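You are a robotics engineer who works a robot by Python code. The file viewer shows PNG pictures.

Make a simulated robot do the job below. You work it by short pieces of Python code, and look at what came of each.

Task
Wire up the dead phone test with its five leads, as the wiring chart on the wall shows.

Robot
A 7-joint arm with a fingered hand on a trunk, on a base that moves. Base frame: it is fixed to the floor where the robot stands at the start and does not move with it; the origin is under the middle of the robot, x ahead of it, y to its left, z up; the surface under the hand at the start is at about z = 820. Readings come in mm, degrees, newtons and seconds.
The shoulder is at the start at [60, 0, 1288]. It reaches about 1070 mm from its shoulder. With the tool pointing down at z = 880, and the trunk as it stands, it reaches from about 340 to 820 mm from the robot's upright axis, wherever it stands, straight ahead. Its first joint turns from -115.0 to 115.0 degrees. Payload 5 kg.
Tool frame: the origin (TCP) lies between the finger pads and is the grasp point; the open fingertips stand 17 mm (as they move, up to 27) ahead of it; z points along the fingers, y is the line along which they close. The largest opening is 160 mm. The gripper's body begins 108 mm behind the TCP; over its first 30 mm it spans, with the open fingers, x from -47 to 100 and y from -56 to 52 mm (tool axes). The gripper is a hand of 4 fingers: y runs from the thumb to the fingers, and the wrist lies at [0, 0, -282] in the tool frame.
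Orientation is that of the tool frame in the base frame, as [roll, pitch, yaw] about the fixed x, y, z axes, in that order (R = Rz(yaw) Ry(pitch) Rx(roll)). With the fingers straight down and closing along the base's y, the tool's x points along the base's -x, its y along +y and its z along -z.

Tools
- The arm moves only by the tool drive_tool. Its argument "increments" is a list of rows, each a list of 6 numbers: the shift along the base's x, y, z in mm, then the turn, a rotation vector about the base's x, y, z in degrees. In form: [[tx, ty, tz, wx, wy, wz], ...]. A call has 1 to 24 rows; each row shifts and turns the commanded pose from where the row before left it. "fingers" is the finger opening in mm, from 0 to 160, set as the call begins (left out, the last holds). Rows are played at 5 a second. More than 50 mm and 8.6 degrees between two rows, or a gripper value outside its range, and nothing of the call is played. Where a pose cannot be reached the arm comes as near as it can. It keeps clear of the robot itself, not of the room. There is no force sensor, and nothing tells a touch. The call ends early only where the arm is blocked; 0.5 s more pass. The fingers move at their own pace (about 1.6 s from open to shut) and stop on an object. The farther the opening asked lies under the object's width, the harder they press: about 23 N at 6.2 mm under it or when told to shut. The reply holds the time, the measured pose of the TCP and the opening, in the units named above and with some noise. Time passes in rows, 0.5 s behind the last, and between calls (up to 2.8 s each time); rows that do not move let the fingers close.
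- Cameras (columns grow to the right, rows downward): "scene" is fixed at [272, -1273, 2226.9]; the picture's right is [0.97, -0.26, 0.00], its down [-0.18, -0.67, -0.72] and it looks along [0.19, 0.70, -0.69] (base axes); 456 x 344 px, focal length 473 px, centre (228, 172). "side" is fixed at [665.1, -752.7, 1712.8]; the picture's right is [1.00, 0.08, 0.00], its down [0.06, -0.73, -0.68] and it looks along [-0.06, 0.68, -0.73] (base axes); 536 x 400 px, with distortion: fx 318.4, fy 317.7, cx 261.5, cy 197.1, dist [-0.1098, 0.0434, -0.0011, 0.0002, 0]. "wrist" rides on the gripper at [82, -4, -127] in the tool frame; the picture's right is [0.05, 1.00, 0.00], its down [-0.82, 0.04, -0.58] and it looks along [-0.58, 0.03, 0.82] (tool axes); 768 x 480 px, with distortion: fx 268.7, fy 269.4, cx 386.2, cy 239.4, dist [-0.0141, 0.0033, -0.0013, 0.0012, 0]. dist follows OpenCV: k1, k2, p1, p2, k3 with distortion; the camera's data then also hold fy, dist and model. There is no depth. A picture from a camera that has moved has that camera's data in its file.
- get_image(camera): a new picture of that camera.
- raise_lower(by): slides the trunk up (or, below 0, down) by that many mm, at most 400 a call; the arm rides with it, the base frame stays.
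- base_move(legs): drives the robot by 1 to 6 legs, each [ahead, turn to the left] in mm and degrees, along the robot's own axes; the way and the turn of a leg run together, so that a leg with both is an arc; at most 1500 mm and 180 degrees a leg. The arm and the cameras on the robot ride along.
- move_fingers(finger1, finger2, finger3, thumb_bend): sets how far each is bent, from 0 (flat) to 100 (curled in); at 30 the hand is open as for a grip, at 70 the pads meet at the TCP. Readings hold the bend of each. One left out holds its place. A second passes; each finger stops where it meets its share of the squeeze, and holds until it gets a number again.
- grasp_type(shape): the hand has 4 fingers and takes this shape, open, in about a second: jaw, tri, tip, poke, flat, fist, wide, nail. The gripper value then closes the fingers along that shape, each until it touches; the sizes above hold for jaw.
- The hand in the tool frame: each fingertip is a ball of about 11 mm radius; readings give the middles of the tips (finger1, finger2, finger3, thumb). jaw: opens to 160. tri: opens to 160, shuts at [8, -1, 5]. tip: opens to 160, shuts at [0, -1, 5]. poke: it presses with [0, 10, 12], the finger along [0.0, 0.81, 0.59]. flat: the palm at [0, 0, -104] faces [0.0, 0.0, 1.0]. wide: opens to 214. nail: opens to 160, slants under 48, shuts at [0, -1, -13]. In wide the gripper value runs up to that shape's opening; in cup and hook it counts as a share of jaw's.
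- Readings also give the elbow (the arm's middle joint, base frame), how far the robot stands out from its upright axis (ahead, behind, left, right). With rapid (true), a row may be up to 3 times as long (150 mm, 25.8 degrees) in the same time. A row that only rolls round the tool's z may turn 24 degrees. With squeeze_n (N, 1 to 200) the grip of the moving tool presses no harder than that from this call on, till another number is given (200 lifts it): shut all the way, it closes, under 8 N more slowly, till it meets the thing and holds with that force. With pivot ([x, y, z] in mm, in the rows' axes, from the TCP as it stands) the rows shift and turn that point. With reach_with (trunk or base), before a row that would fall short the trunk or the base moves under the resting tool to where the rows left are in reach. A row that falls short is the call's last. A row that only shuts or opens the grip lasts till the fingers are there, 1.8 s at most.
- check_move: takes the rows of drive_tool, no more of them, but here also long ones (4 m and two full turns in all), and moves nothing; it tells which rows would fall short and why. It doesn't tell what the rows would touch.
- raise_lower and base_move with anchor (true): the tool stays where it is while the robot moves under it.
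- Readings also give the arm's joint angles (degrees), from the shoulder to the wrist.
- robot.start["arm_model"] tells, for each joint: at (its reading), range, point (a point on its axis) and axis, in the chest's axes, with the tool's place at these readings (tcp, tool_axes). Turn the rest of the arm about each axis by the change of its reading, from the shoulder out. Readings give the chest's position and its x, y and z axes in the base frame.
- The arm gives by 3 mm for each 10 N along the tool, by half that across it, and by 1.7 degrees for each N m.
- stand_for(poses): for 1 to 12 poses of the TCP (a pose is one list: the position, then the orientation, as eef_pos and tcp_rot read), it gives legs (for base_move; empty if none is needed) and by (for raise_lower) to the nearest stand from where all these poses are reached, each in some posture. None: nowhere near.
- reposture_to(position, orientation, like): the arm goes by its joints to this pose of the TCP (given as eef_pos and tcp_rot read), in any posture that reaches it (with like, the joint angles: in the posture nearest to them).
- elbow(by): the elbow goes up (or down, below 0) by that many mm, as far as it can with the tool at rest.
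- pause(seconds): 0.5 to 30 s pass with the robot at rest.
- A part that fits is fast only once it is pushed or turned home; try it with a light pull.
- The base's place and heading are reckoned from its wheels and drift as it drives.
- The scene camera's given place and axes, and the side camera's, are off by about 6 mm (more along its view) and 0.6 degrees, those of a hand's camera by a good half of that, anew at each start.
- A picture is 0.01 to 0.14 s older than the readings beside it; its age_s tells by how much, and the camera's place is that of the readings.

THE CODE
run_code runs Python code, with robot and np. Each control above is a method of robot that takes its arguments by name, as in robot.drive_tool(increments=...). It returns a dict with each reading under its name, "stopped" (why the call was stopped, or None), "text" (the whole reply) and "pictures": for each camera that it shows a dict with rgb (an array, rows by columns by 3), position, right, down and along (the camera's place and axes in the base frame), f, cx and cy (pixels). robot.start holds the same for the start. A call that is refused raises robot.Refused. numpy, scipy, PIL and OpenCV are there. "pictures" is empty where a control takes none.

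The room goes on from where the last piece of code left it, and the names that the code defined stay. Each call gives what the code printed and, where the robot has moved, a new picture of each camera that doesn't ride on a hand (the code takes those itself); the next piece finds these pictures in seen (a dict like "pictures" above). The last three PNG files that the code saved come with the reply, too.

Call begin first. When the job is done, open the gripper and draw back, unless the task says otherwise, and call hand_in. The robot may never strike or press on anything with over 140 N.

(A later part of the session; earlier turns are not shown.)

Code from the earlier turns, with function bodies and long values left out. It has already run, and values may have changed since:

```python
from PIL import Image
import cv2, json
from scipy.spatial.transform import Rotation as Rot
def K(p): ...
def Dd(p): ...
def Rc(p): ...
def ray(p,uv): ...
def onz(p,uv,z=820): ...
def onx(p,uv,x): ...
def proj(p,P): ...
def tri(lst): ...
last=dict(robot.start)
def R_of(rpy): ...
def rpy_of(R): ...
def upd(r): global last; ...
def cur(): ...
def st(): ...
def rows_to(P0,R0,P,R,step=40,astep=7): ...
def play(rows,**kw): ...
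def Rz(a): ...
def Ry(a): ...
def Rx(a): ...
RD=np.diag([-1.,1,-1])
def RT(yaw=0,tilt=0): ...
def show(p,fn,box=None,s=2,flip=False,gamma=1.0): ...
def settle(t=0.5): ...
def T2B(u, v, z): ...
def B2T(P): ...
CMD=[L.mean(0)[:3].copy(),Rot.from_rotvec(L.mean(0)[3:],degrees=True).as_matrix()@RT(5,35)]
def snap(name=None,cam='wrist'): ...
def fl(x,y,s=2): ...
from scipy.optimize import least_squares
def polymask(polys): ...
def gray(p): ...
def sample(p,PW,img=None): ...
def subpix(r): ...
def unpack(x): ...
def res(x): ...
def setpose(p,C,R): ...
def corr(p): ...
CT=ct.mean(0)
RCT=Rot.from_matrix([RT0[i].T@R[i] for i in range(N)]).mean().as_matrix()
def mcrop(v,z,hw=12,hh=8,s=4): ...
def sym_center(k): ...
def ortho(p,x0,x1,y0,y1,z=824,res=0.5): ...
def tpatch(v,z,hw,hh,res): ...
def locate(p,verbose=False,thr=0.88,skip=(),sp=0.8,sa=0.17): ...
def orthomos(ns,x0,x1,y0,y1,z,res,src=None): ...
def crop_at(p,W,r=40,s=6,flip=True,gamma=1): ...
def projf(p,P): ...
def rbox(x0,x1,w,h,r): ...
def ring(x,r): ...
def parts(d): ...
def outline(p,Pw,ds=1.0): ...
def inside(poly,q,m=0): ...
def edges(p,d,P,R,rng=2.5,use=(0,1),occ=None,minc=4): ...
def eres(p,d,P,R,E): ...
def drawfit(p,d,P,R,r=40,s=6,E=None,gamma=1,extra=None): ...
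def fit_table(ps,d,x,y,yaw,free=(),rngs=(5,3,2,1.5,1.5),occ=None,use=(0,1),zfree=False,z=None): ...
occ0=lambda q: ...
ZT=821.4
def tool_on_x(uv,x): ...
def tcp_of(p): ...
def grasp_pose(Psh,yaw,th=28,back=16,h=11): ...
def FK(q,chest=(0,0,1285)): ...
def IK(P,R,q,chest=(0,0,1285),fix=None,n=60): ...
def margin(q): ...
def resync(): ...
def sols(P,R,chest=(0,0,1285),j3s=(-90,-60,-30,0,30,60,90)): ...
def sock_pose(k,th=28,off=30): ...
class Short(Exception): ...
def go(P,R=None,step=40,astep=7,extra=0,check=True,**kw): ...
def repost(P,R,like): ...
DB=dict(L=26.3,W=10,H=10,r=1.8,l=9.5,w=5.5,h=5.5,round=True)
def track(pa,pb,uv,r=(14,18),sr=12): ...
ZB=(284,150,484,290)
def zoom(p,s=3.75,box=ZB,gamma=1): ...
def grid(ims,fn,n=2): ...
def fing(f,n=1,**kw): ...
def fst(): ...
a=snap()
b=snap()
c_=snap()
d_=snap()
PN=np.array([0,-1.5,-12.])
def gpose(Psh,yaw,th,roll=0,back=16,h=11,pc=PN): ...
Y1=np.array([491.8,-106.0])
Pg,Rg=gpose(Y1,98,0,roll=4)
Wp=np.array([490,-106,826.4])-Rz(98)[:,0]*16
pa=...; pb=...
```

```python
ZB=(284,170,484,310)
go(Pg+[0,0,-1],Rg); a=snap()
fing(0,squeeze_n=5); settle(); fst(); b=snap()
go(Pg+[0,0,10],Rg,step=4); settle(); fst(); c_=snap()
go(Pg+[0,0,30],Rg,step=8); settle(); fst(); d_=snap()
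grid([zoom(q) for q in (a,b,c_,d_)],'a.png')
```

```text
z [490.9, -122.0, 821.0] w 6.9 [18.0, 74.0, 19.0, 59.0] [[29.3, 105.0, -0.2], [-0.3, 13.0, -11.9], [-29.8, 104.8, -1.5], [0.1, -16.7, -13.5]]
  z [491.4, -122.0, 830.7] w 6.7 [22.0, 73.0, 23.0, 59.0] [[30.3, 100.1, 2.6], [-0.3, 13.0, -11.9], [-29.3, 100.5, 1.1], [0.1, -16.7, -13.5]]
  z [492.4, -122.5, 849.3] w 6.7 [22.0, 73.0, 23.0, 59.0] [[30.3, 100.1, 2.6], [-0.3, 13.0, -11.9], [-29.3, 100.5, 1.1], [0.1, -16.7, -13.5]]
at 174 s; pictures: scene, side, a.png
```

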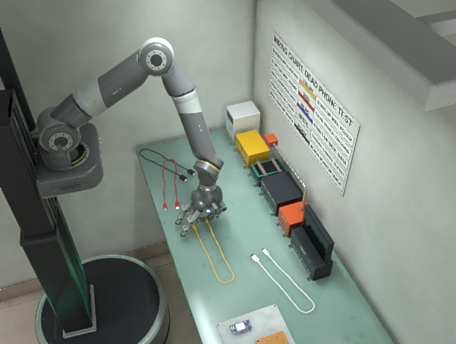

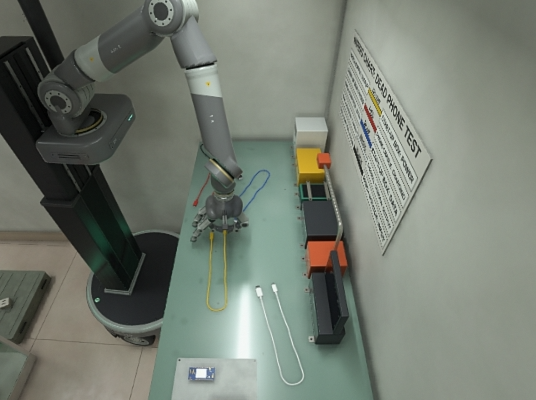

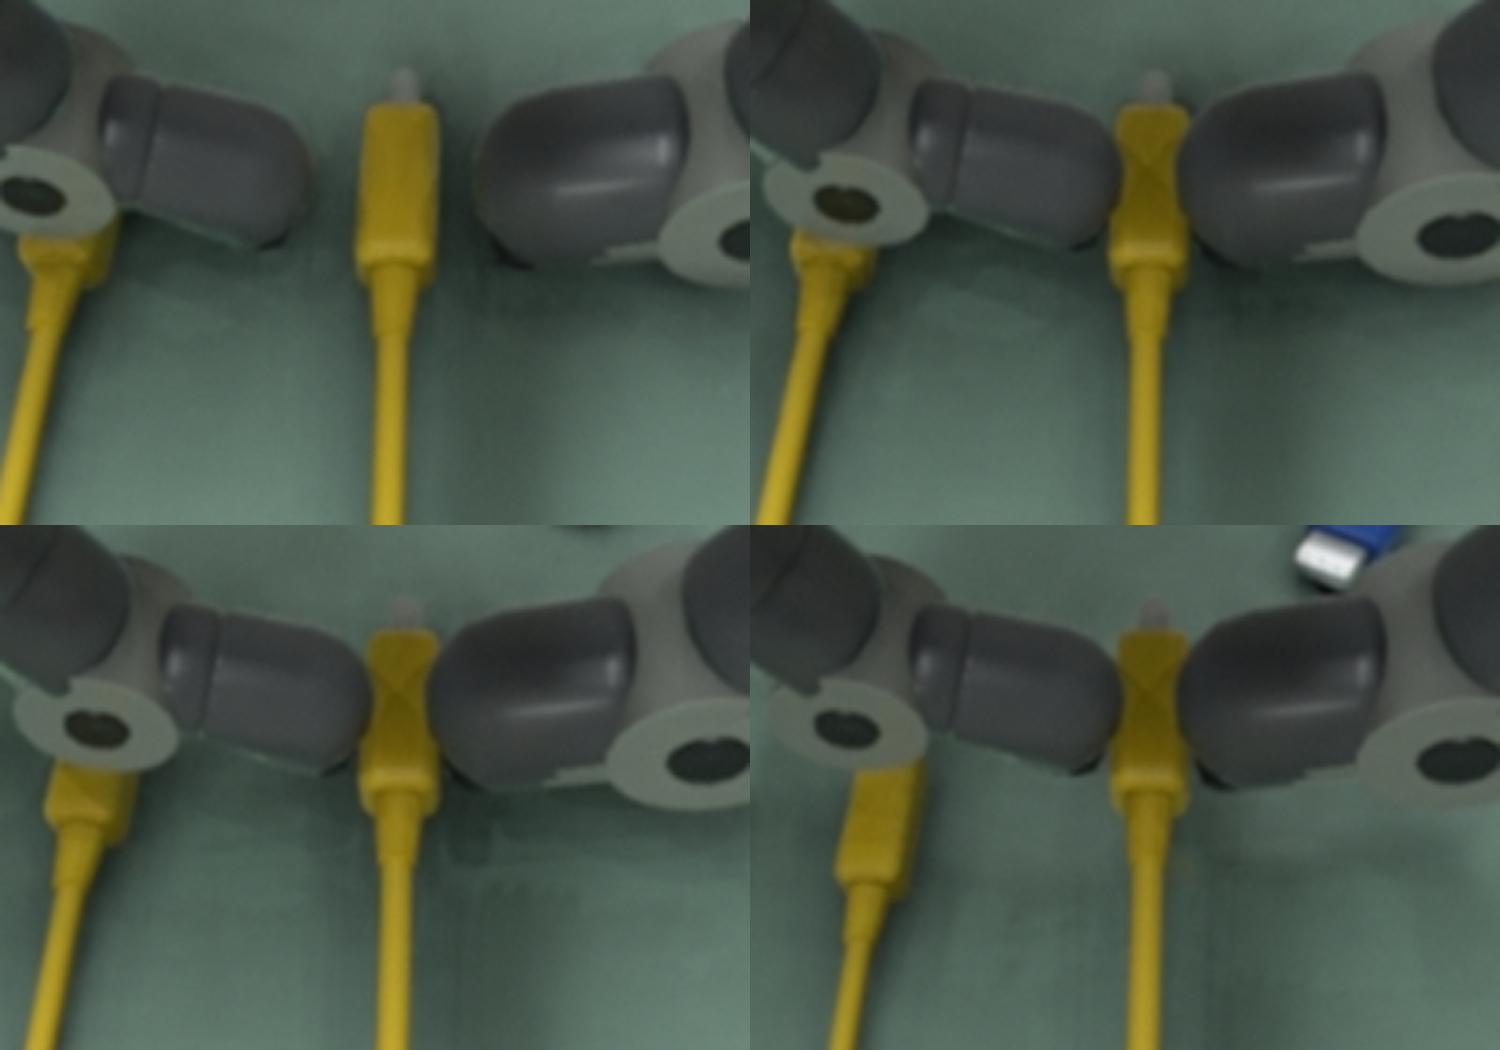

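```python
a=snap()
upd(robot.move_fingers(finger1=0,finger3=0)); fst(); b=snap()
go(Pg+[0,0,12],Rg,step=8); settle(1); fst(); c_=snap()
upd(robot.move_fingers(finger3=100)); fst()
upd(robot.move_fingers(finger3=100)); fst(); d_=snap()
grid([zoom(q) for q in (a,b,c_,d_)],'a.png'); show(d_,'b.png',flip=True)
```

```text
z [492.4, -122.5, 849.3] w 115.6 [15.0, 73.0, 15.0, 59.0] [[30.0, 110.4, -3.2], [-0.1, 12.4, -11.5], [-29.0, 108.5, -4.1], [0.1, -16.7, -13.5]]
  z [491.8, -120.7, 833.1] w 117.6 [13.0, 73.0, 14.0, 59.0] [[30.0, 111.4, -3.4], [0.9, 11.9, -11.3], [-29.7, 110.9, -4.7], [0.1, -16.7, -13.5]]
  z [491.9, -120.7, 833.1] w 127.4 [4.0, 73.0, 24.0, 59.0] [[30.0, 122.3, -12.5], [0.9, 11.9, -11.3], [-29.6, 99.0, 2.3], [0.1, -16.7, -13.5]]
  z [491.8, -120.7, 833.1] w 131.6 [0.0, 73.0, 32.0, 59.0] [[29.5, 126.1, -17.8], [0.9, 11.9, -11.3], [-29.8, 85.2, 10.0], [0.1, -16.7, -13.5]]
at 179 s; pictures: scene, side, a.png, b.png
```

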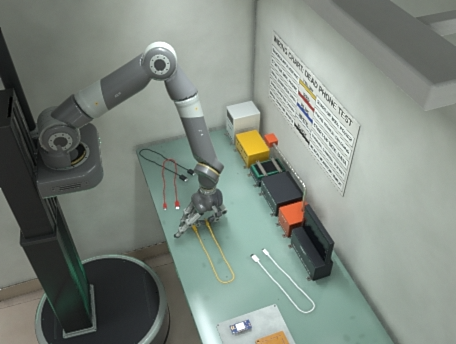

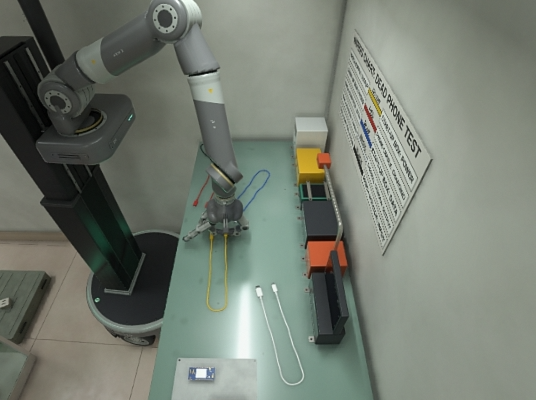

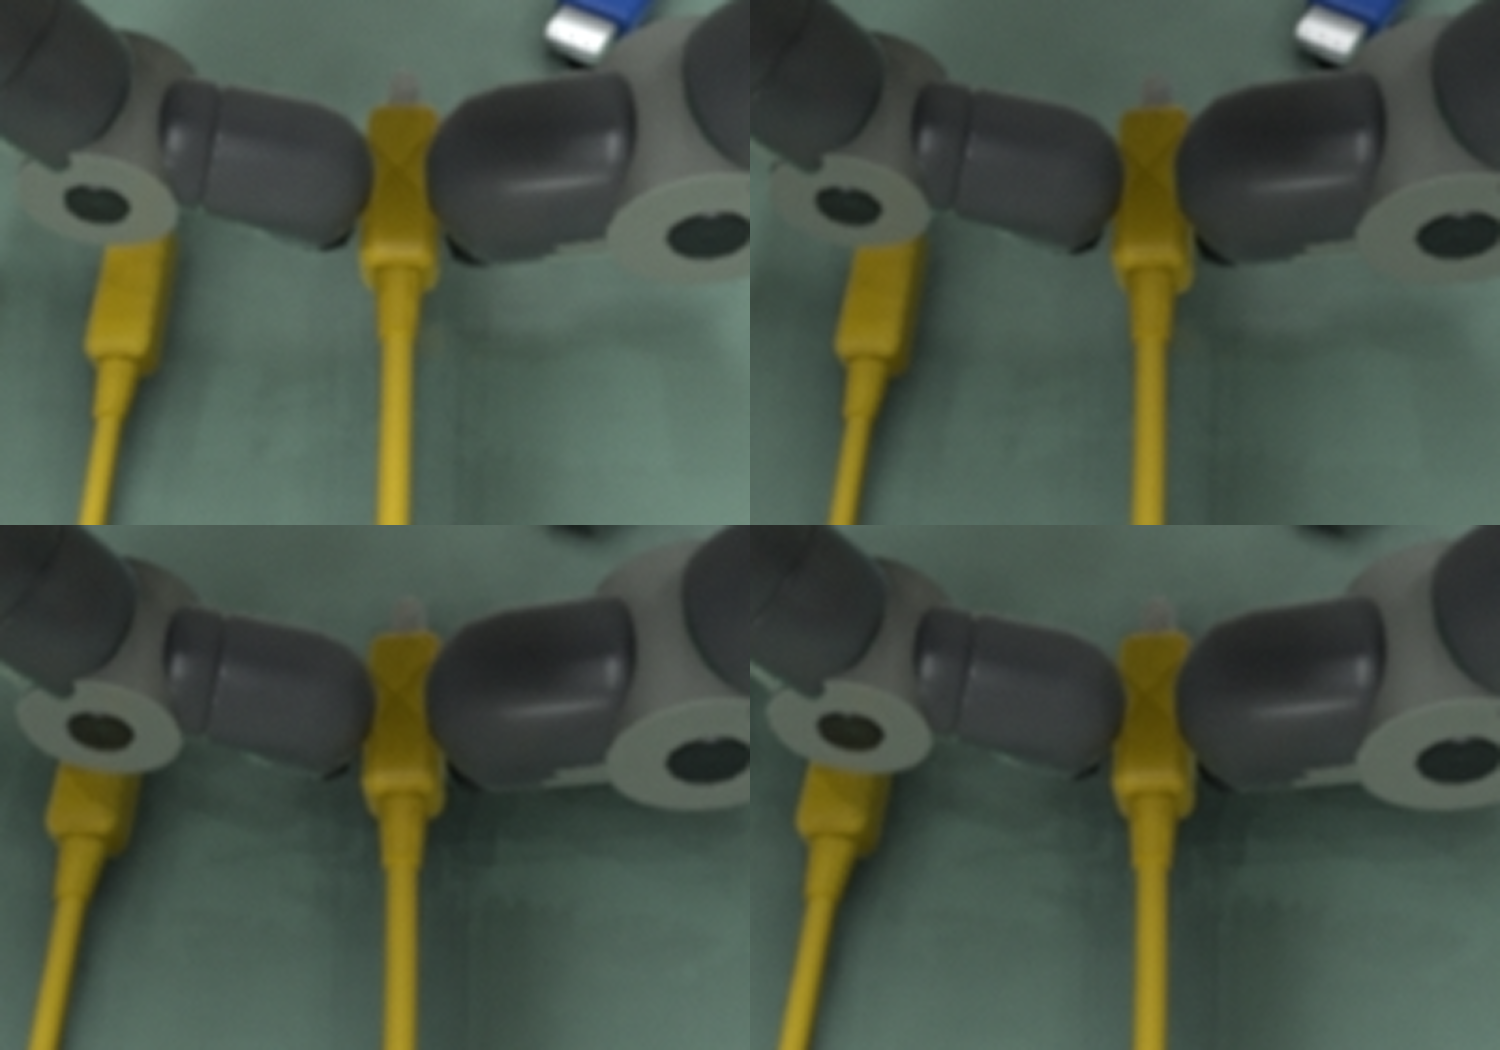

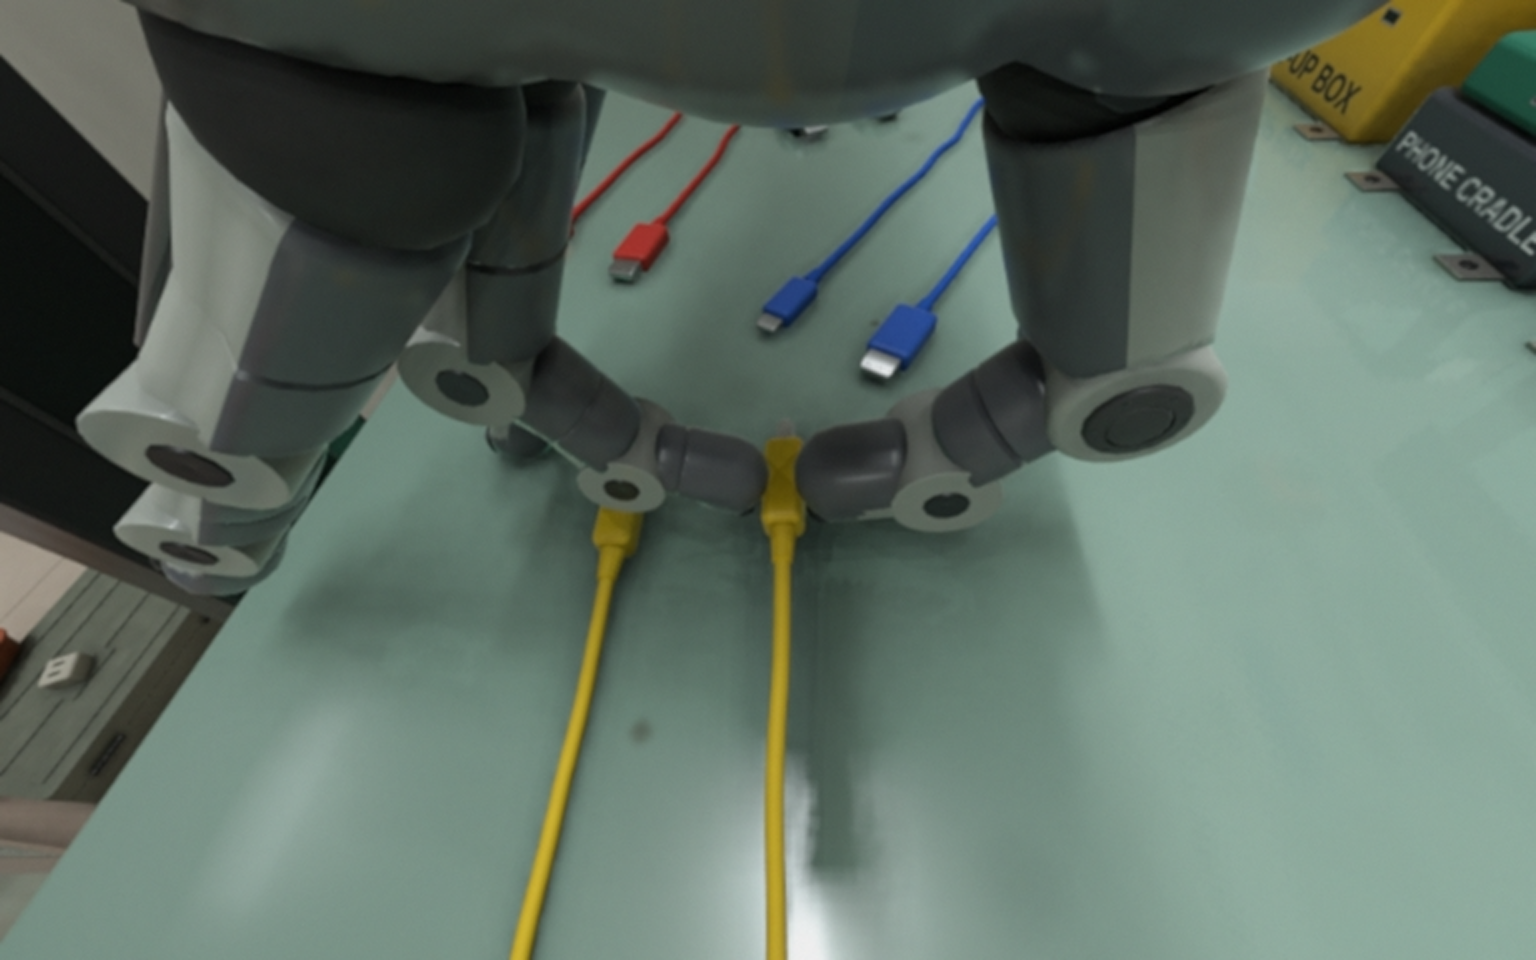

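```python
for i in range(4): upd(robot.move_fingers(finger3=0))
fst(); a=snap()
upd(robot.drive_tool(increments=[[0]*6]*2,squeeze_n=10)); settle(1); fst(); b=snap()
go(Pg+[0,0,0.5],Rg,step=4); settle(); c_=snap()
fing(22); fst(); go(Pg+[0,0,90],Rg,step=20); d_=snap()
grid([zoom(q) for q in (a,b,c_,d_)],'a.png')
# free-air test: nail shape, curl finger 3, then close by move_fingers
upd(robot.drive_tool(increments=[[0]*6],squeeze_n=10))
for i in range(3): upd(robot.move_fingers(finger3=100,finger1=0)); fst()
upd(robot.drive_tool(increments=[[0]*6],squeeze_n=5))
ims=[zoom(snap())]
for i in range(3):
    upd(robot.move_fingers(finger2=100,thumb_bend=100)); fst(); ims.append(zoom(snap()))
grid(ims,'b.png')
```

```text
z [491.8, -120.7, 833.1] w 131.6 [0.0, 73.0, 2.0, 59.0] [[29.5, 126.1, -17.8], [0.9, 11.9, -11.3], [-29.9, 123.5, -13.3], [0.1, -16.7, -13.5]]
  z [491.8, -120.7, 833.1] w 131.6 [0.0, 73.0, 2.0, 59.0] [[29.5, 126.1, -17.8], [0.9, 11.9, -11.3], [-29.9, 123.5, -13.3], [0.1, -16.7, -13.5]]
  z [492.1, -121.6, 821.4] w 22.8 [1.0, 70.0, 2.0, 55.0] [[29.6, 125.7, -15.4], [0.2, 22.4, -11.1], [-30.2, 123.1, -14.4], [0.4, -24.4, -14.3]]
  z [491.6, -122.2, 909.6] w 138.3 [0.0, 70.0, 18.0, 55.0] [[30.2, 126.3, -16.3], [0.2, 22.4, -11.1], [-30.0, 105.8, -1.7], [0.4, -24.4, -14.3]]
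  z [491.6, -122.2, 909.6] w 138.3 [0.0, 70.0, 34.0, 55.0] [[30.2, 126.3, -16.3], [0.2, 22.4, -11.1], [-30.4, 82.5, 8.9], [0.4, -24.4, -14.3]]
  z [491.6, -122.2, 909.6] w 138.3 [0.0, 70.0, 44.0, 55.0] [[30.2, 126.3, -16.3], [0.2, 22.4, -11.1], [-30.2, 60.4, 13.9], [0.4, -24.4, -14.3]]
  z [491.6, -122.1, 909.6] w 125.2 [0.0, 75.0, 58.0, 89.0] [[30.2, 126.3, -16.3], [0.3, 13.4, -15.6], [-30.5, 32.4, 13.3], [0.2, -11.3, -16.6]]
  z [491.6, -122.2, 909.6] w 118.4 [0.0, 74.0, 66.0, 63.0] [[30.2, 126.3, -16.3], [-0.3, 14.6, -14.9], [-29.8, 17.6, 9.6], [0.2, -4.1, -18.6]]
  z [491.6, -122.2, 909.6] w 115.6 [0.0, 72.0, 73.0, 65.0] [[30.2, 126.3, -16.3], [-0.2, 17.7, -12.9], [-29.3, 1.6, 4.6], [0.4, -1.3, -17.2]]
at 198 s; pictures: scene, side, a.png, b.png
```

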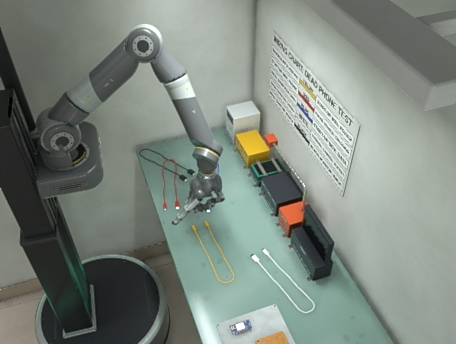

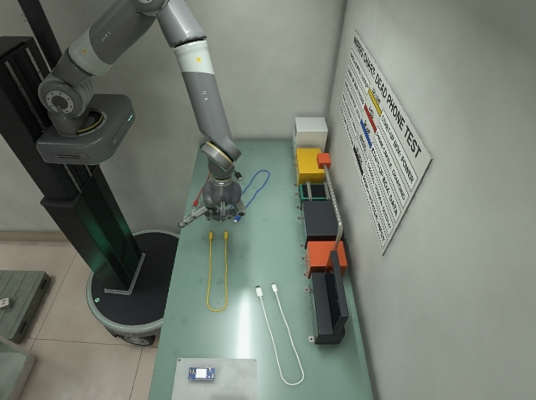

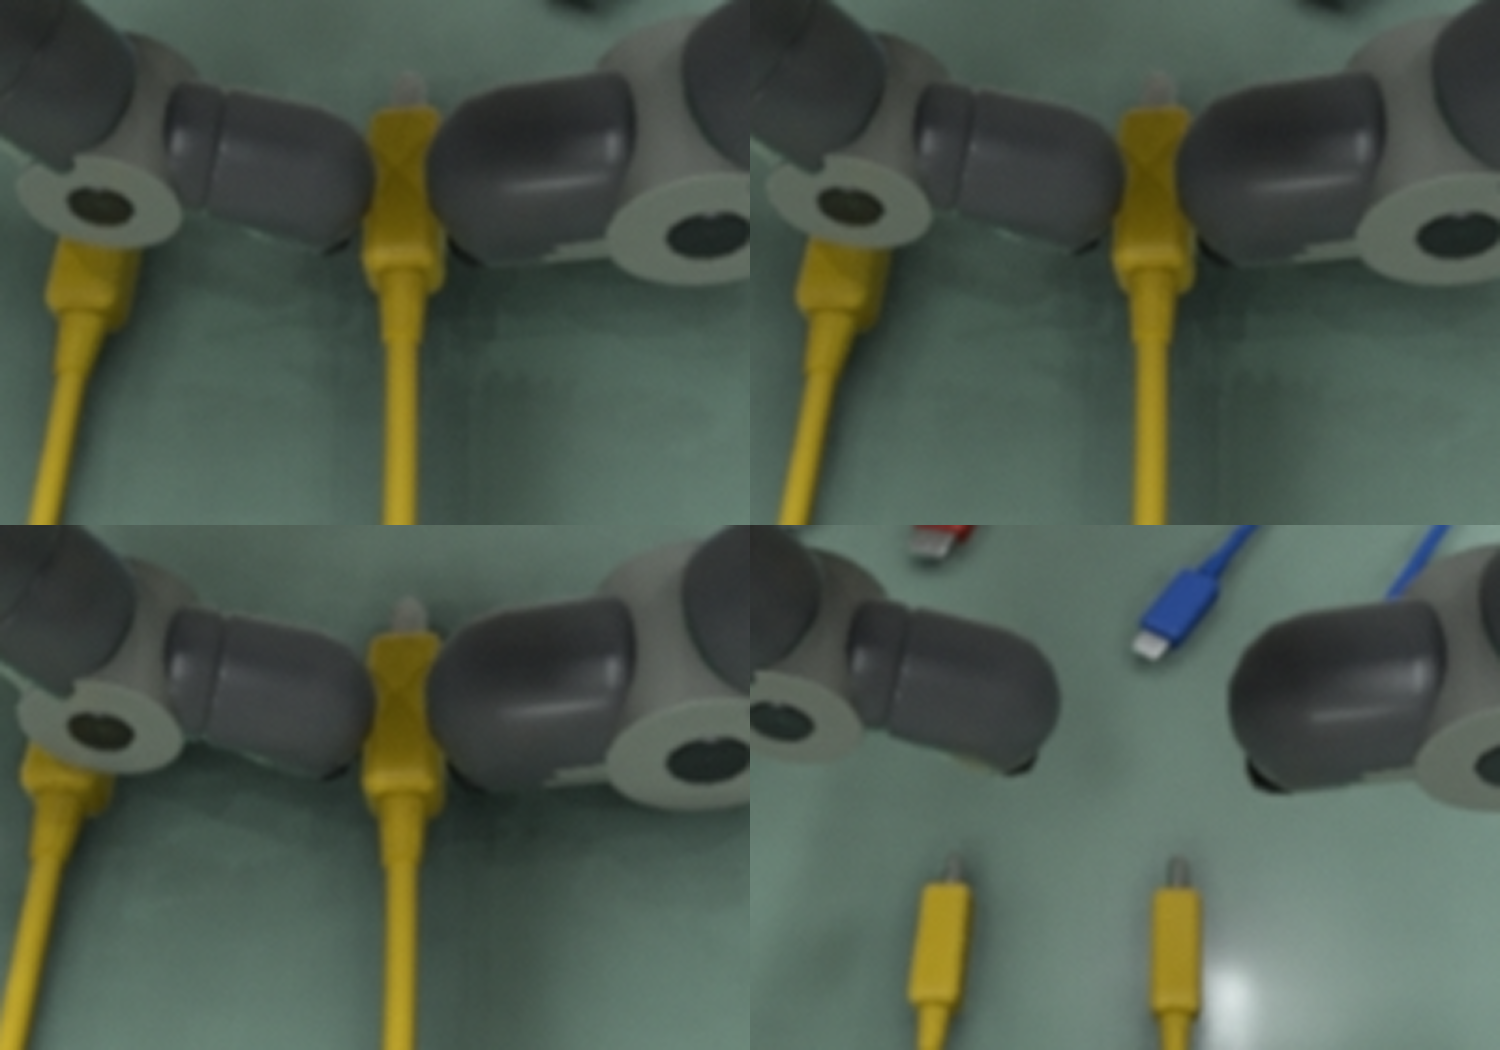

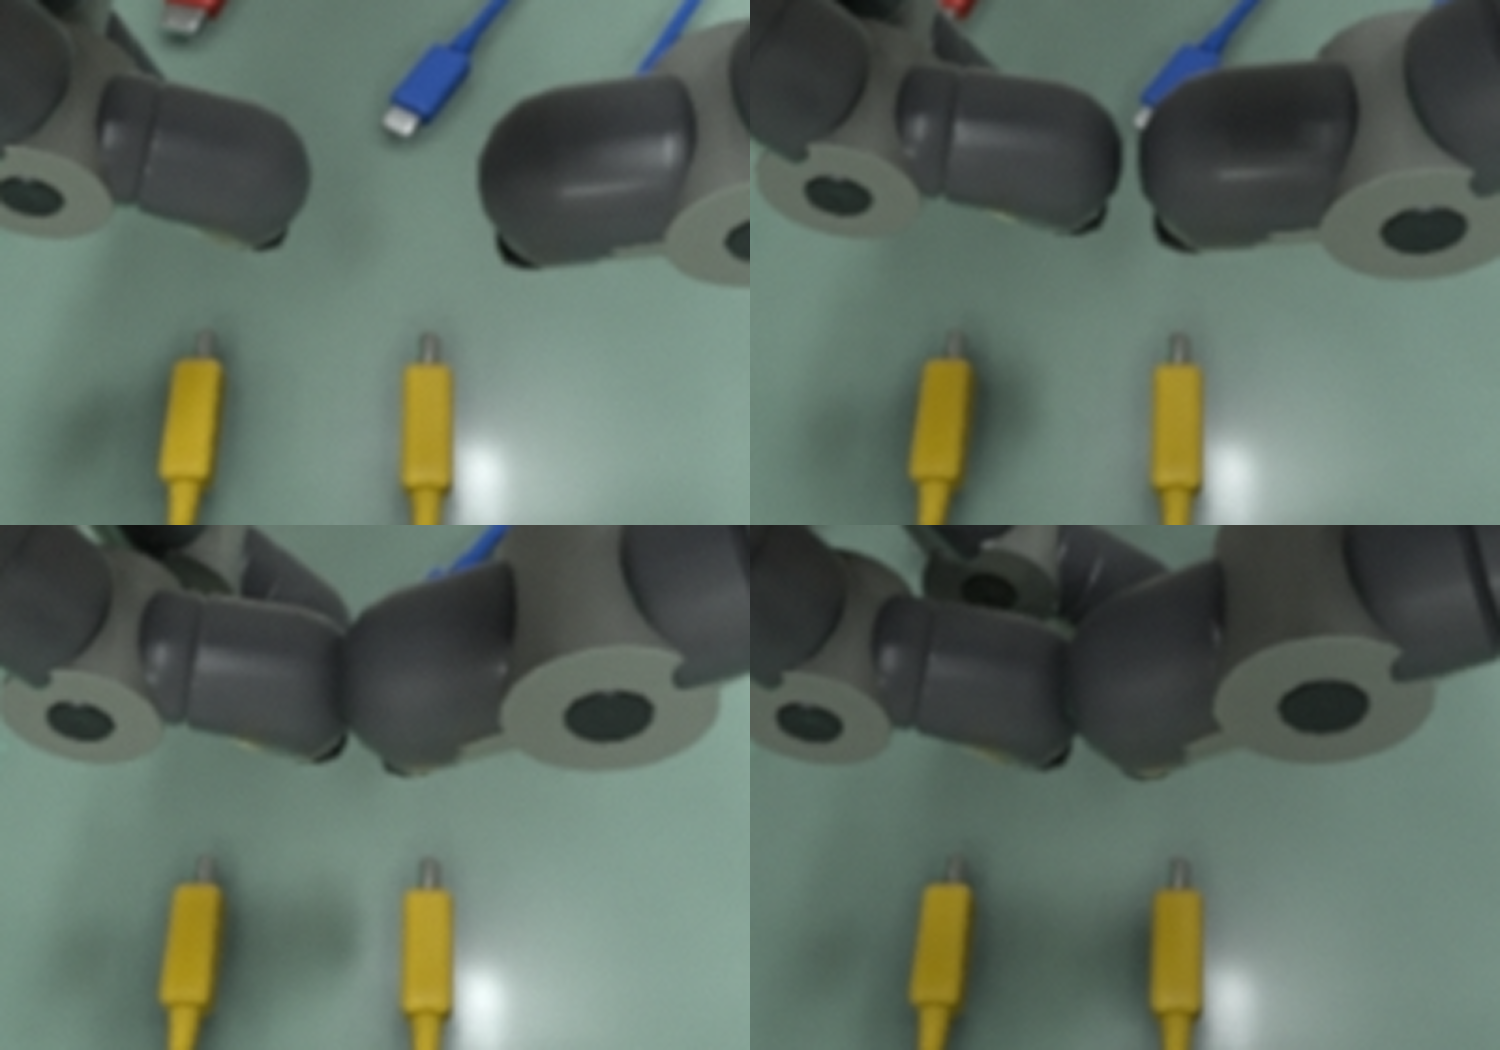

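```python
def sq(n): upd(robot.drive_tool(increments=[[0]*6],squeeze_n=n))
def prep(w):
    sq(200); upd(robot.grasp_type(shape='nail')); fing(w,n=2); settle(); fst()
    for i in range(4):
        upd(robot.move_fingers(finger3=100,finger1=0))
        if last['bend'][2]>=98: break
    fst()
def pinch():
    ft=np.array(last['fingertips']); return (ft[1]+ft[3])/2+[0,1,0]
prep(17)
TH=28;ROLL=4
Pg,Rg=gpose(Y1,98,TH,roll=ROLL,back=18,h=12.5,pc=pinch())
go(Pg+[0,0,60],Rg); go(Pg+[0,0,16],Rg,step=15); settle(); p=corr(snap()); st()
d2,P,R,yw,Es,e=fit_table([p],DB,490,-106,98,use=(0,));print(P,yw,e)
Pt,Rt=tcp_of(p); print('plug rel pinch',Rz(-yw)@(P-Pt-Rt@pinch()))
Image.fromarray(drawfit(p,d2,P,R,50,7,Es[0])).save('b.png'); show(p,'a.png',flip=True)
```

```text
z [491.6, -122.2, 909.6] w 16.4 [2.0, 71.0, 1.0, 56.0] [[29.8, 125.1, -14.2], [-0.2, 19.0, -12.3], [-29.5, 124.9, -15.3], [-0.4, -21.3, -13.6]]
  z [491.6, -122.2, 909.6] w 135.8 [0.0, 71.0, 86.0, 53.0] [[30.0, 126.6, -16.7], [-0.2, 19.0, -12.3], [-29.6, -22.9, -20.1], [0.4, -20.1, -14.3]]
t 211.5 pos [493.7, -118.4, 838.5] rot [175.6, 28.0, -84.1] w 135.9 J [16.4, 62.0, -13.9, 99.1, -118.6, -59.0, -55.6] elb [403.1, -112.8, 1431.8] chest [0.8, 1.2, 1287.1]
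[ 491.01 -103.38  826.4 ] 96.61997739147769 0.09903702531150375
plug rel pinch [ 20.9    0.34 -23.66]
at 211 s; pictures: scene, side, b.png, a.png
```

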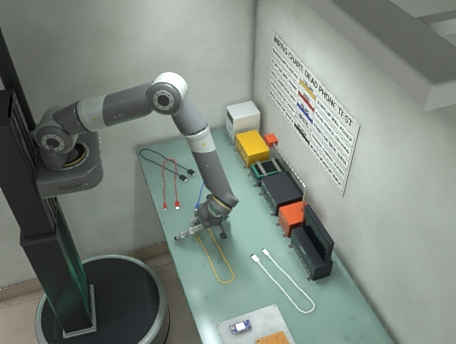

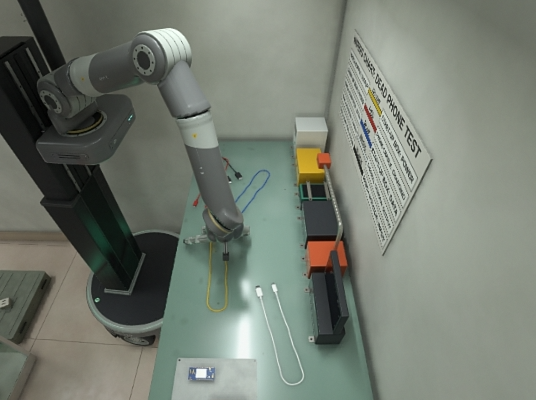

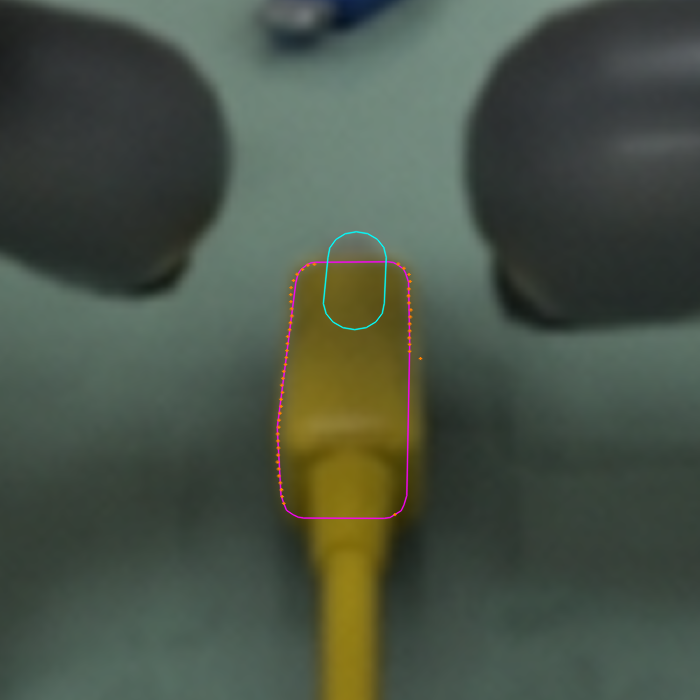

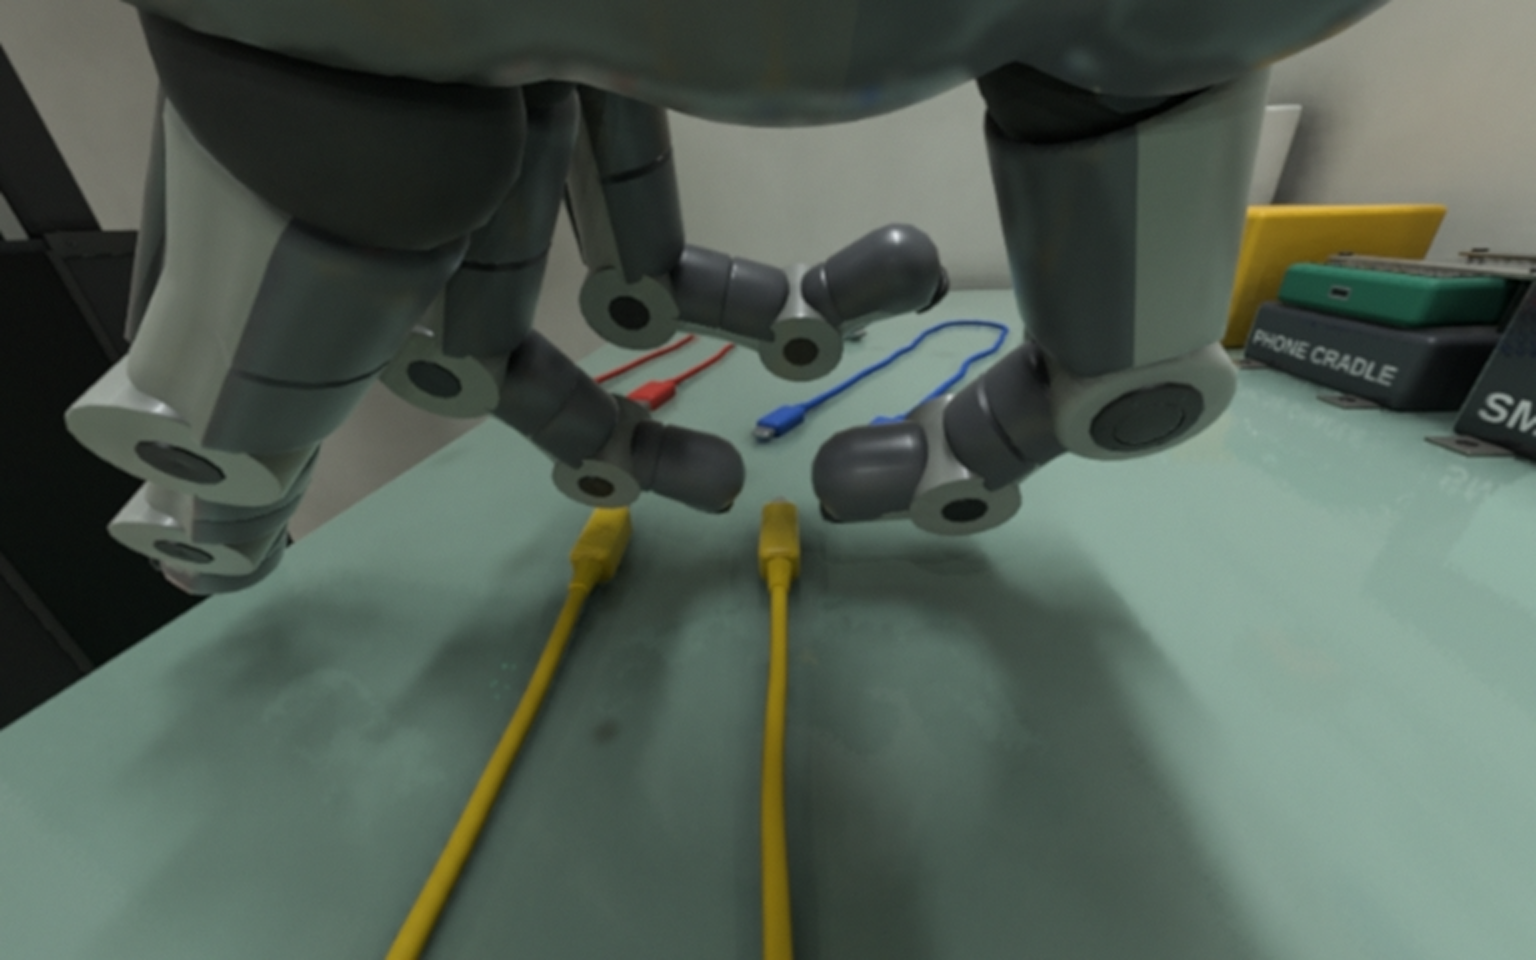

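```python
ZB=(284,180,484,320)
Pg=Pg+Rz(98)[:,0]*1.5
go(Pg+[0,0,6],Rg,step=7); settle(); pa=corr(snap())
Wp=np.array([491,-104,826.4])-Rz(98)[:,0]*16
for dz in (4,2,0,-2):
    go(Pg+[0,0,dz],Rg); settle(); pb=corr(snap())
    s,mx=track(pa,pb,proj(pa,Wp),(9,20))
    print(dz,CMD[0][2],last['eef_pos'],tcp_of(pb)[0],s,round(mx,3),last['fingertips']); pa=pb
a=pb
sq(5); upd(robot.move_fingers(finger2=100,thumb_bend=100)); settle(); fst(); b=snap()
go(Pg+[0,0,8],Rg,step=3); settle(); fst(); c_=snap()
go(Pg+[0,0,20],Rg,step=6); settle(); fst(); d_=snap()
grid([zoom(q) for q in (a,b,c_,d_)],'a.png')
```

```text
4 826.2008452494171 [492.9, -116.1, 824.5] [ 491.02 -115.92  824.93] [0.31 3.46] 0.98 [[30.0, 126.6, -16.7], [-0.2, 19.0, -12.3], [-30.6, -24.3, -52.0], [-0.1, -21.5, -13.8]]
2 824.2008452494171 [492.8, -116.5, 824.3] [ 491.46 -115.54  822.93] [0.89 2.81] 0.989 [[30.0, 126.6, -16.7], [-0.2, 19.0, -12.3], [-30.6, -24.3, -52.0], [-0.1, -21.5, -13.8]]
0 822.2008452494171 [492.7, -116.9, 822.6] [ 491.54 -116.39  823.07] [-0.57  1.43] 0.981 [[30.0, 126.6, -16.7], [-0.2, 19.0, -12.3], [-30.6, -24.3, -52.0], [-0.1, -21.5, -13.8]]
-2 820.2008452494171 [493.1, -116.4, 822.0] [ 491.4  -116.65  822.5 ] [-0.35  0.83] 0.988 [[30.0, 126.6, -16.7], [0.0, 18.6, -11.7], [-30.6, -24.3, -52.0], [-0.3, -20.9, -14.9]]
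  z [494.0, -116.0, 823.3] w 133.0 [1.0, 72.0, 100.0, 58.0] [[29.9, 125.4, -15.3], [-0.3, 17.0, -10.6], [-30.6, -24.3, -52.0], [0.5, -19.3, -14.2]]
  z [492.2, -116.3, 830.1] w 133.9 [1.0, 72.0, 100.0, 60.0] [[29.9, 125.4, -15.3], [-0.3, 17.0, -10.6], [-30.6, -24.3, -52.0], [-0.1, -20.0, -13.6]]
  z [493.6, -116.0, 842.5] w 134.1 [1.0, 72.0, 100.0, 60.0] [[29.9, 125.4, -15.3], [-0.3, 17.0, -10.6], [-30.6, -24.3, -52.0], [-0.5, -20.6, -14.3]]
at 222 s; pictures: scene, side, a.png
```

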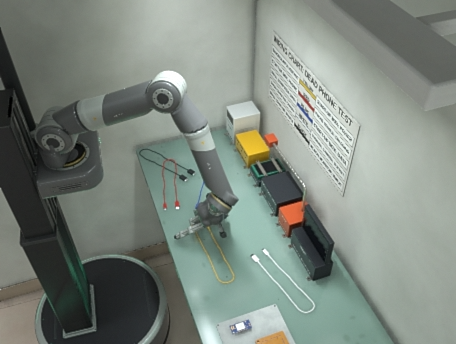

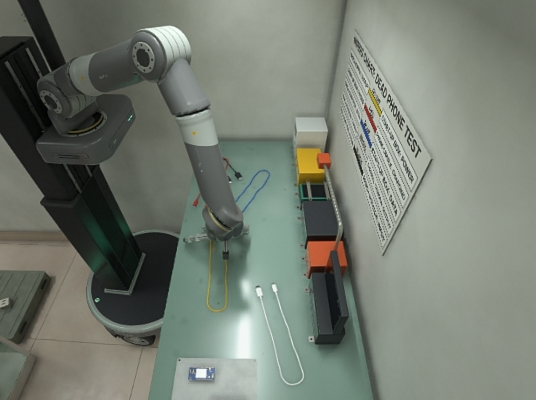

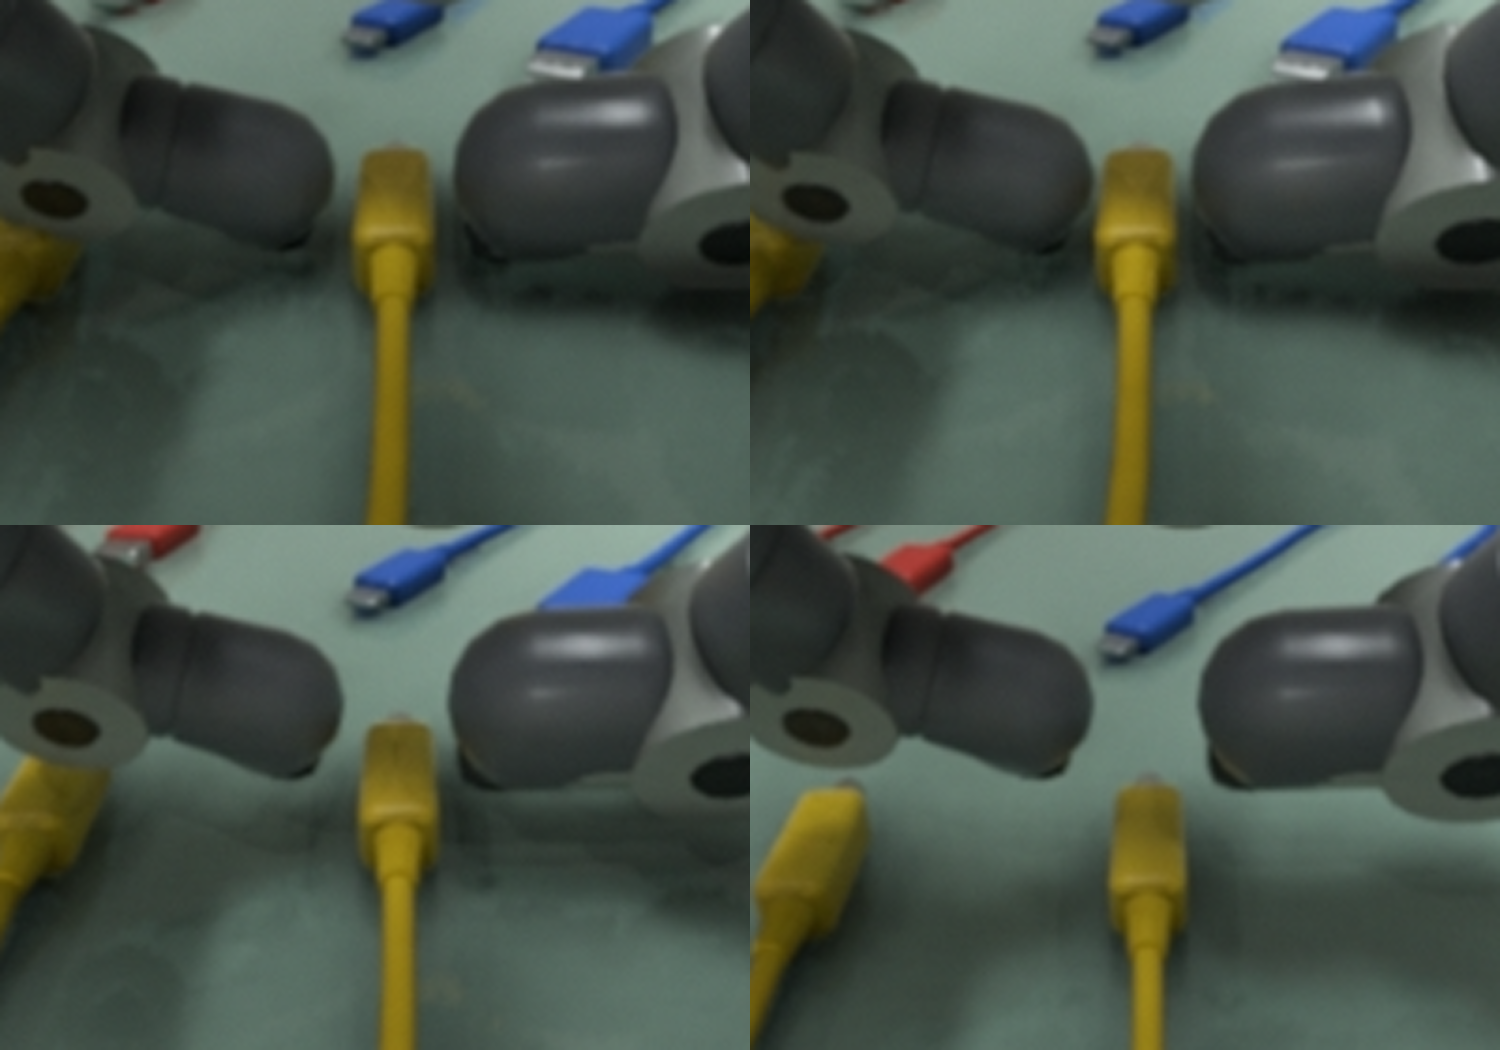

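```python
go(Pg+[0,0,6],Rg,step=7); go(Pg+[0,0,1.5],Rg); settle(); a=snap(); fst()
upd(robot.move_fingers(finger2=100,thumb_bend=100)); settle(); fst(); b=snap()
go(Pg+[0,0,-2],Rg); settle(); fst(); b2=snap()
go(Pg+[0,0,8],Rg,step=3); settle(); fst(); c_=snap()
go(Pg+[0,0,20],Rg,step=6); settle(); fst(); d_=snap()
settle(3); e_=snap()
grid([zoom(q,3.4) for q in (a,b,b2,c_,d_,e_)],'a.png')
```

```text
z [492.6, -115.4, 823.3] w 133.3 [1.0, 72.0, 100.0, 59.0] [[29.9, 125.4, -15.3], [-0.3, 17.0, -10.6], [-30.6, -24.3, -52.0], [-0.1, -20.2, -14.2]]
  z [492.6, -115.5, 823.6] w 128.2 [1.0, 73.0, 100.0, 61.0] [[29.9, 125.4, -15.3], [-0.2, 14.4, -12.9], [-30.6, -24.3, -52.0], [0.5, -14.3, -12.7]]
  z [492.6, -116.3, 822.7] w 128.1 [1.0, 73.0, 100.0, 61.0] [[29.9, 125.4, -15.3], [-0.3, 14.2, -13.1], [-30.6, -24.3, -52.0], [0.4, -14.2, -14.6]]
  z [492.7, -116.7, 830.9] w 130.1 [1.0, 74.0, 100.0, 62.0] [[29.9, 125.4, -15.3], [-0.1, 13.5, -14.3], [-30.6, -24.3, -52.0], [-0.2, -15.4, -13.0]]
  z [494.0, -116.1, 841.1] w 130.0 [1.0, 74.0, 100.0, 62.0] [[29.9, 125.4, -15.3], [-0.1, 13.5, -14.3], [-30.6, -24.3, -52.0], [0.3, -16.0, -12.5]]
at 233 s; pictures: scene, side, a.png
```

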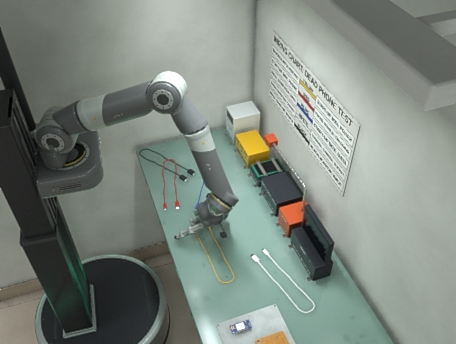

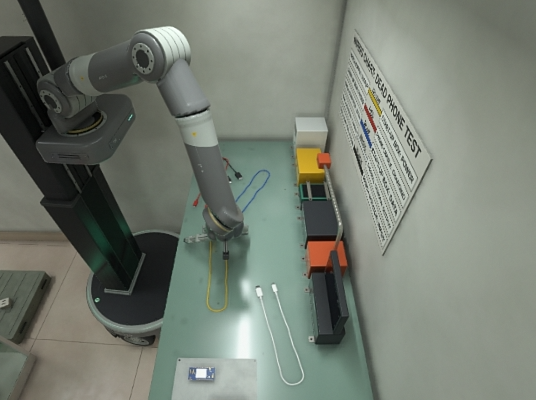

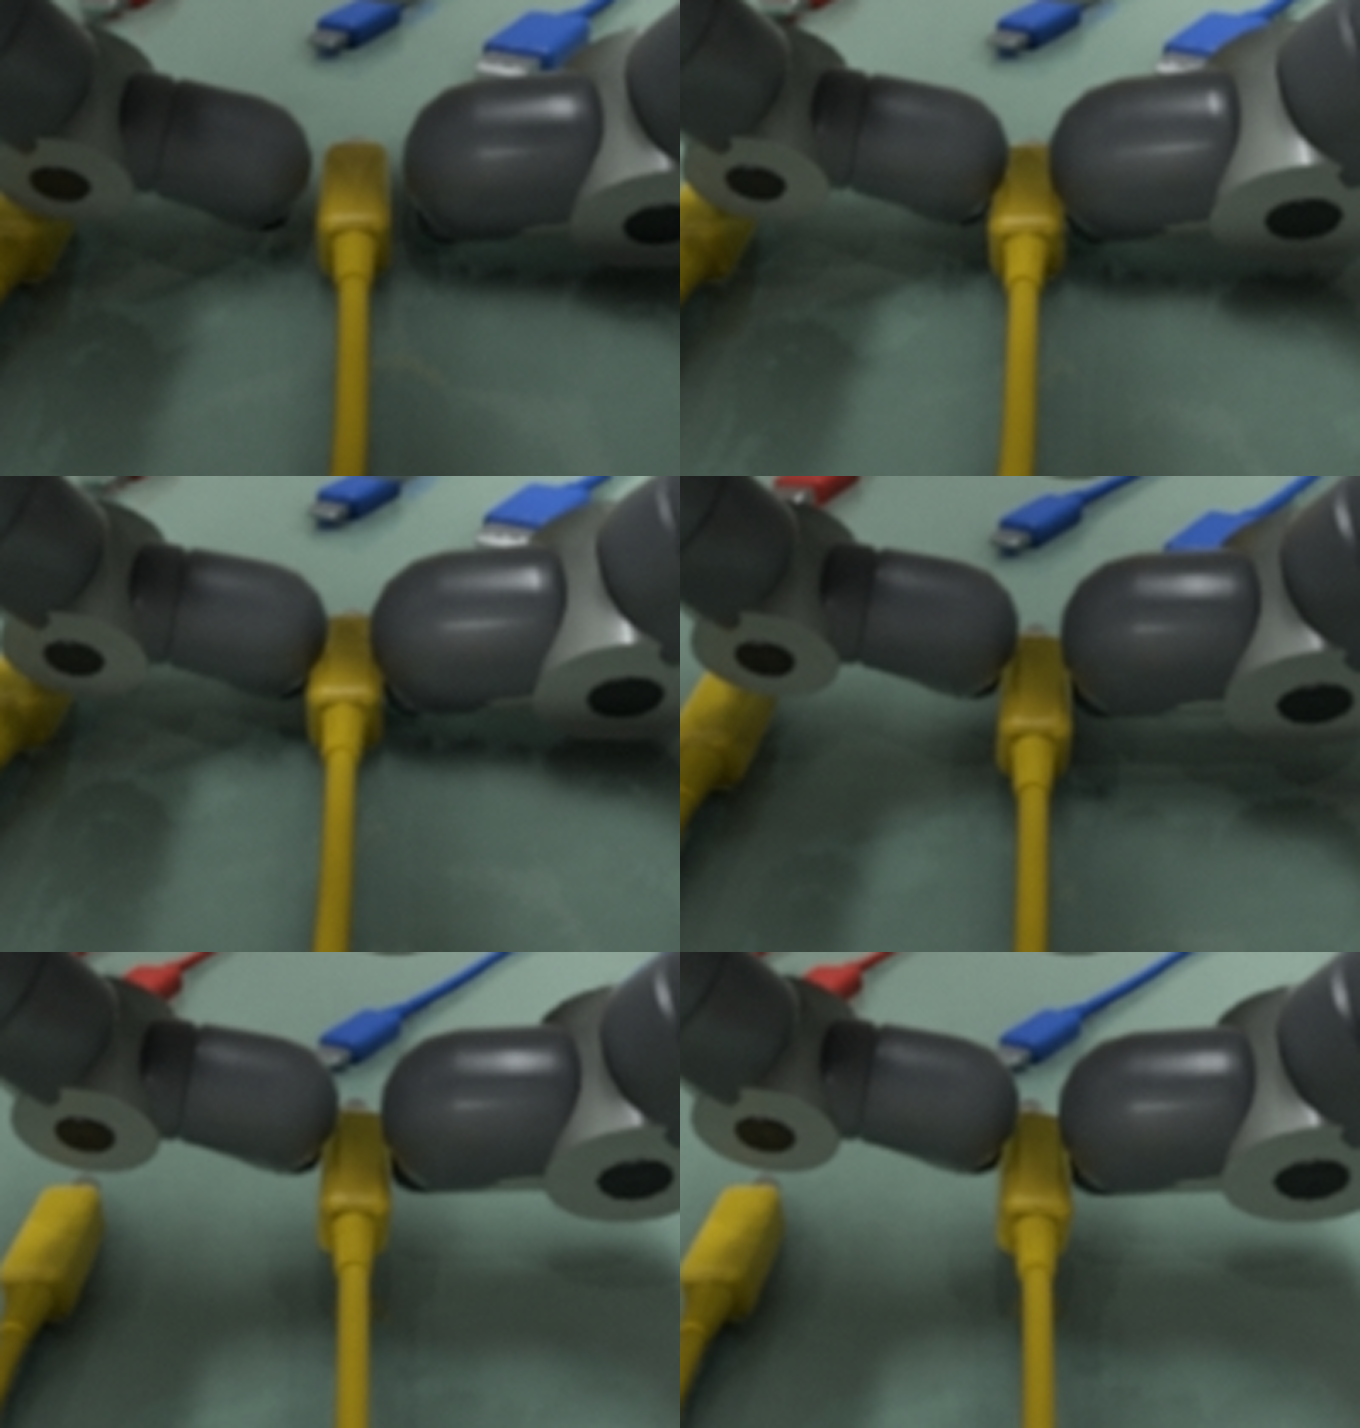

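```python
def toolcam(p): return setpose(p,CT,RCT)
def finger_occ(p,m=2.0):
    ft=np.array(p['rd']['fingertips']);pt=toolcam(p);cs=[]
    for c,r_,sg in ((ft[1],10,1),(ft[3],12,-1)):
        for s in (0,8,16,24):
            q=c+[0,sg*s,0];cs.append((projf(pt,q),269*r_/((q-CT)@RCT[:,2])+m))
    def occ(q):
        o=np.zeros(len(q),bool)
        for c,r_ in cs: o|=np.linalg.norm(q-c,axis=1)<r_
        return o
    return occ
def hand_R(th,roll):  # plug axes in the tool frame for a nominal grasp
    return (Rx(roll)@Ry(-th)@RD).T
def fit_hand(p,d,P0,R0,sig=(3,3,3,5,8,8),rngs=(6,4,2.5,1.5,1.5),m=1.5,use=(0,),Pi=None,Ri=None,minc=3):
    pt=toolcam(p);occ=finger_occ(p,m);sig=np.array(sig,float);c=np.array([-18.,0,0])
    def un(v):
        R=R0@Rot.from_rotvec(v[3:],degrees=True).as_matrix();return P0+R0@(v[:3]+c)-R@c,R
    v=np.zeros(6)
    if Pi is not None: v=np.r_[R0.T@(Pi+Ri@c-P0)-c,Rot.from_matrix(R0.T@Ri).as_rotvec(degrees=True)]
    for rg in rngs:
        E=edges(pt,d,*un(v),rng=rg,use=use,occ=occ,minc=minc)
        s=least_squares(lambda w:np.r_[eres(pt,d,*un(w),E),w/sig*.6],v,loss='soft_l1' if rg>2.5 else 'cauchy',f_scale=.4);v=s.x
    return (*un(v),v,E,np.median(np.abs(s.fun[:-6])))
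pa=corr(b2); d2,P,R,yw,Es,e=fit_table([pa],DB,491,-104,97,use=(0,),occ=finger_occ(pa));print(P,yw,e)
Pt,Rt=tcp_of(pa); P0=Rt.T@(P-Pt);R0=Rt.T@R; print('in tool',P0,'rel pinch',R0.T@(P0-pinch()))
ims=[drawfit(pa,d2,P,R,35,10,Es[0])]
Ph,Rh,v,E,e=fit_hand(e_,DB,P0,R0,Pi=P0+R0@[0,0,-3],Ri=R0);print(v,e,Ph)
ims.append(drawfit(toolcam(e_),DB,Ph,Rh,35,10,E)); grid(ims,'a.png')
```

```text
[ 492.24 -108.06  826.4 ] 92.0337647684758 0.13592811048842837
in tool [-9.87 -0.86  0.19] rel pinch [15.11  1.43 -7.35]
[-7.42 -2.9   4.21  2.1  15.29  3.81] 0.17051224889943378 [-2.4  -1.68 -3.26]
at 233 s; pictures: a.png
```

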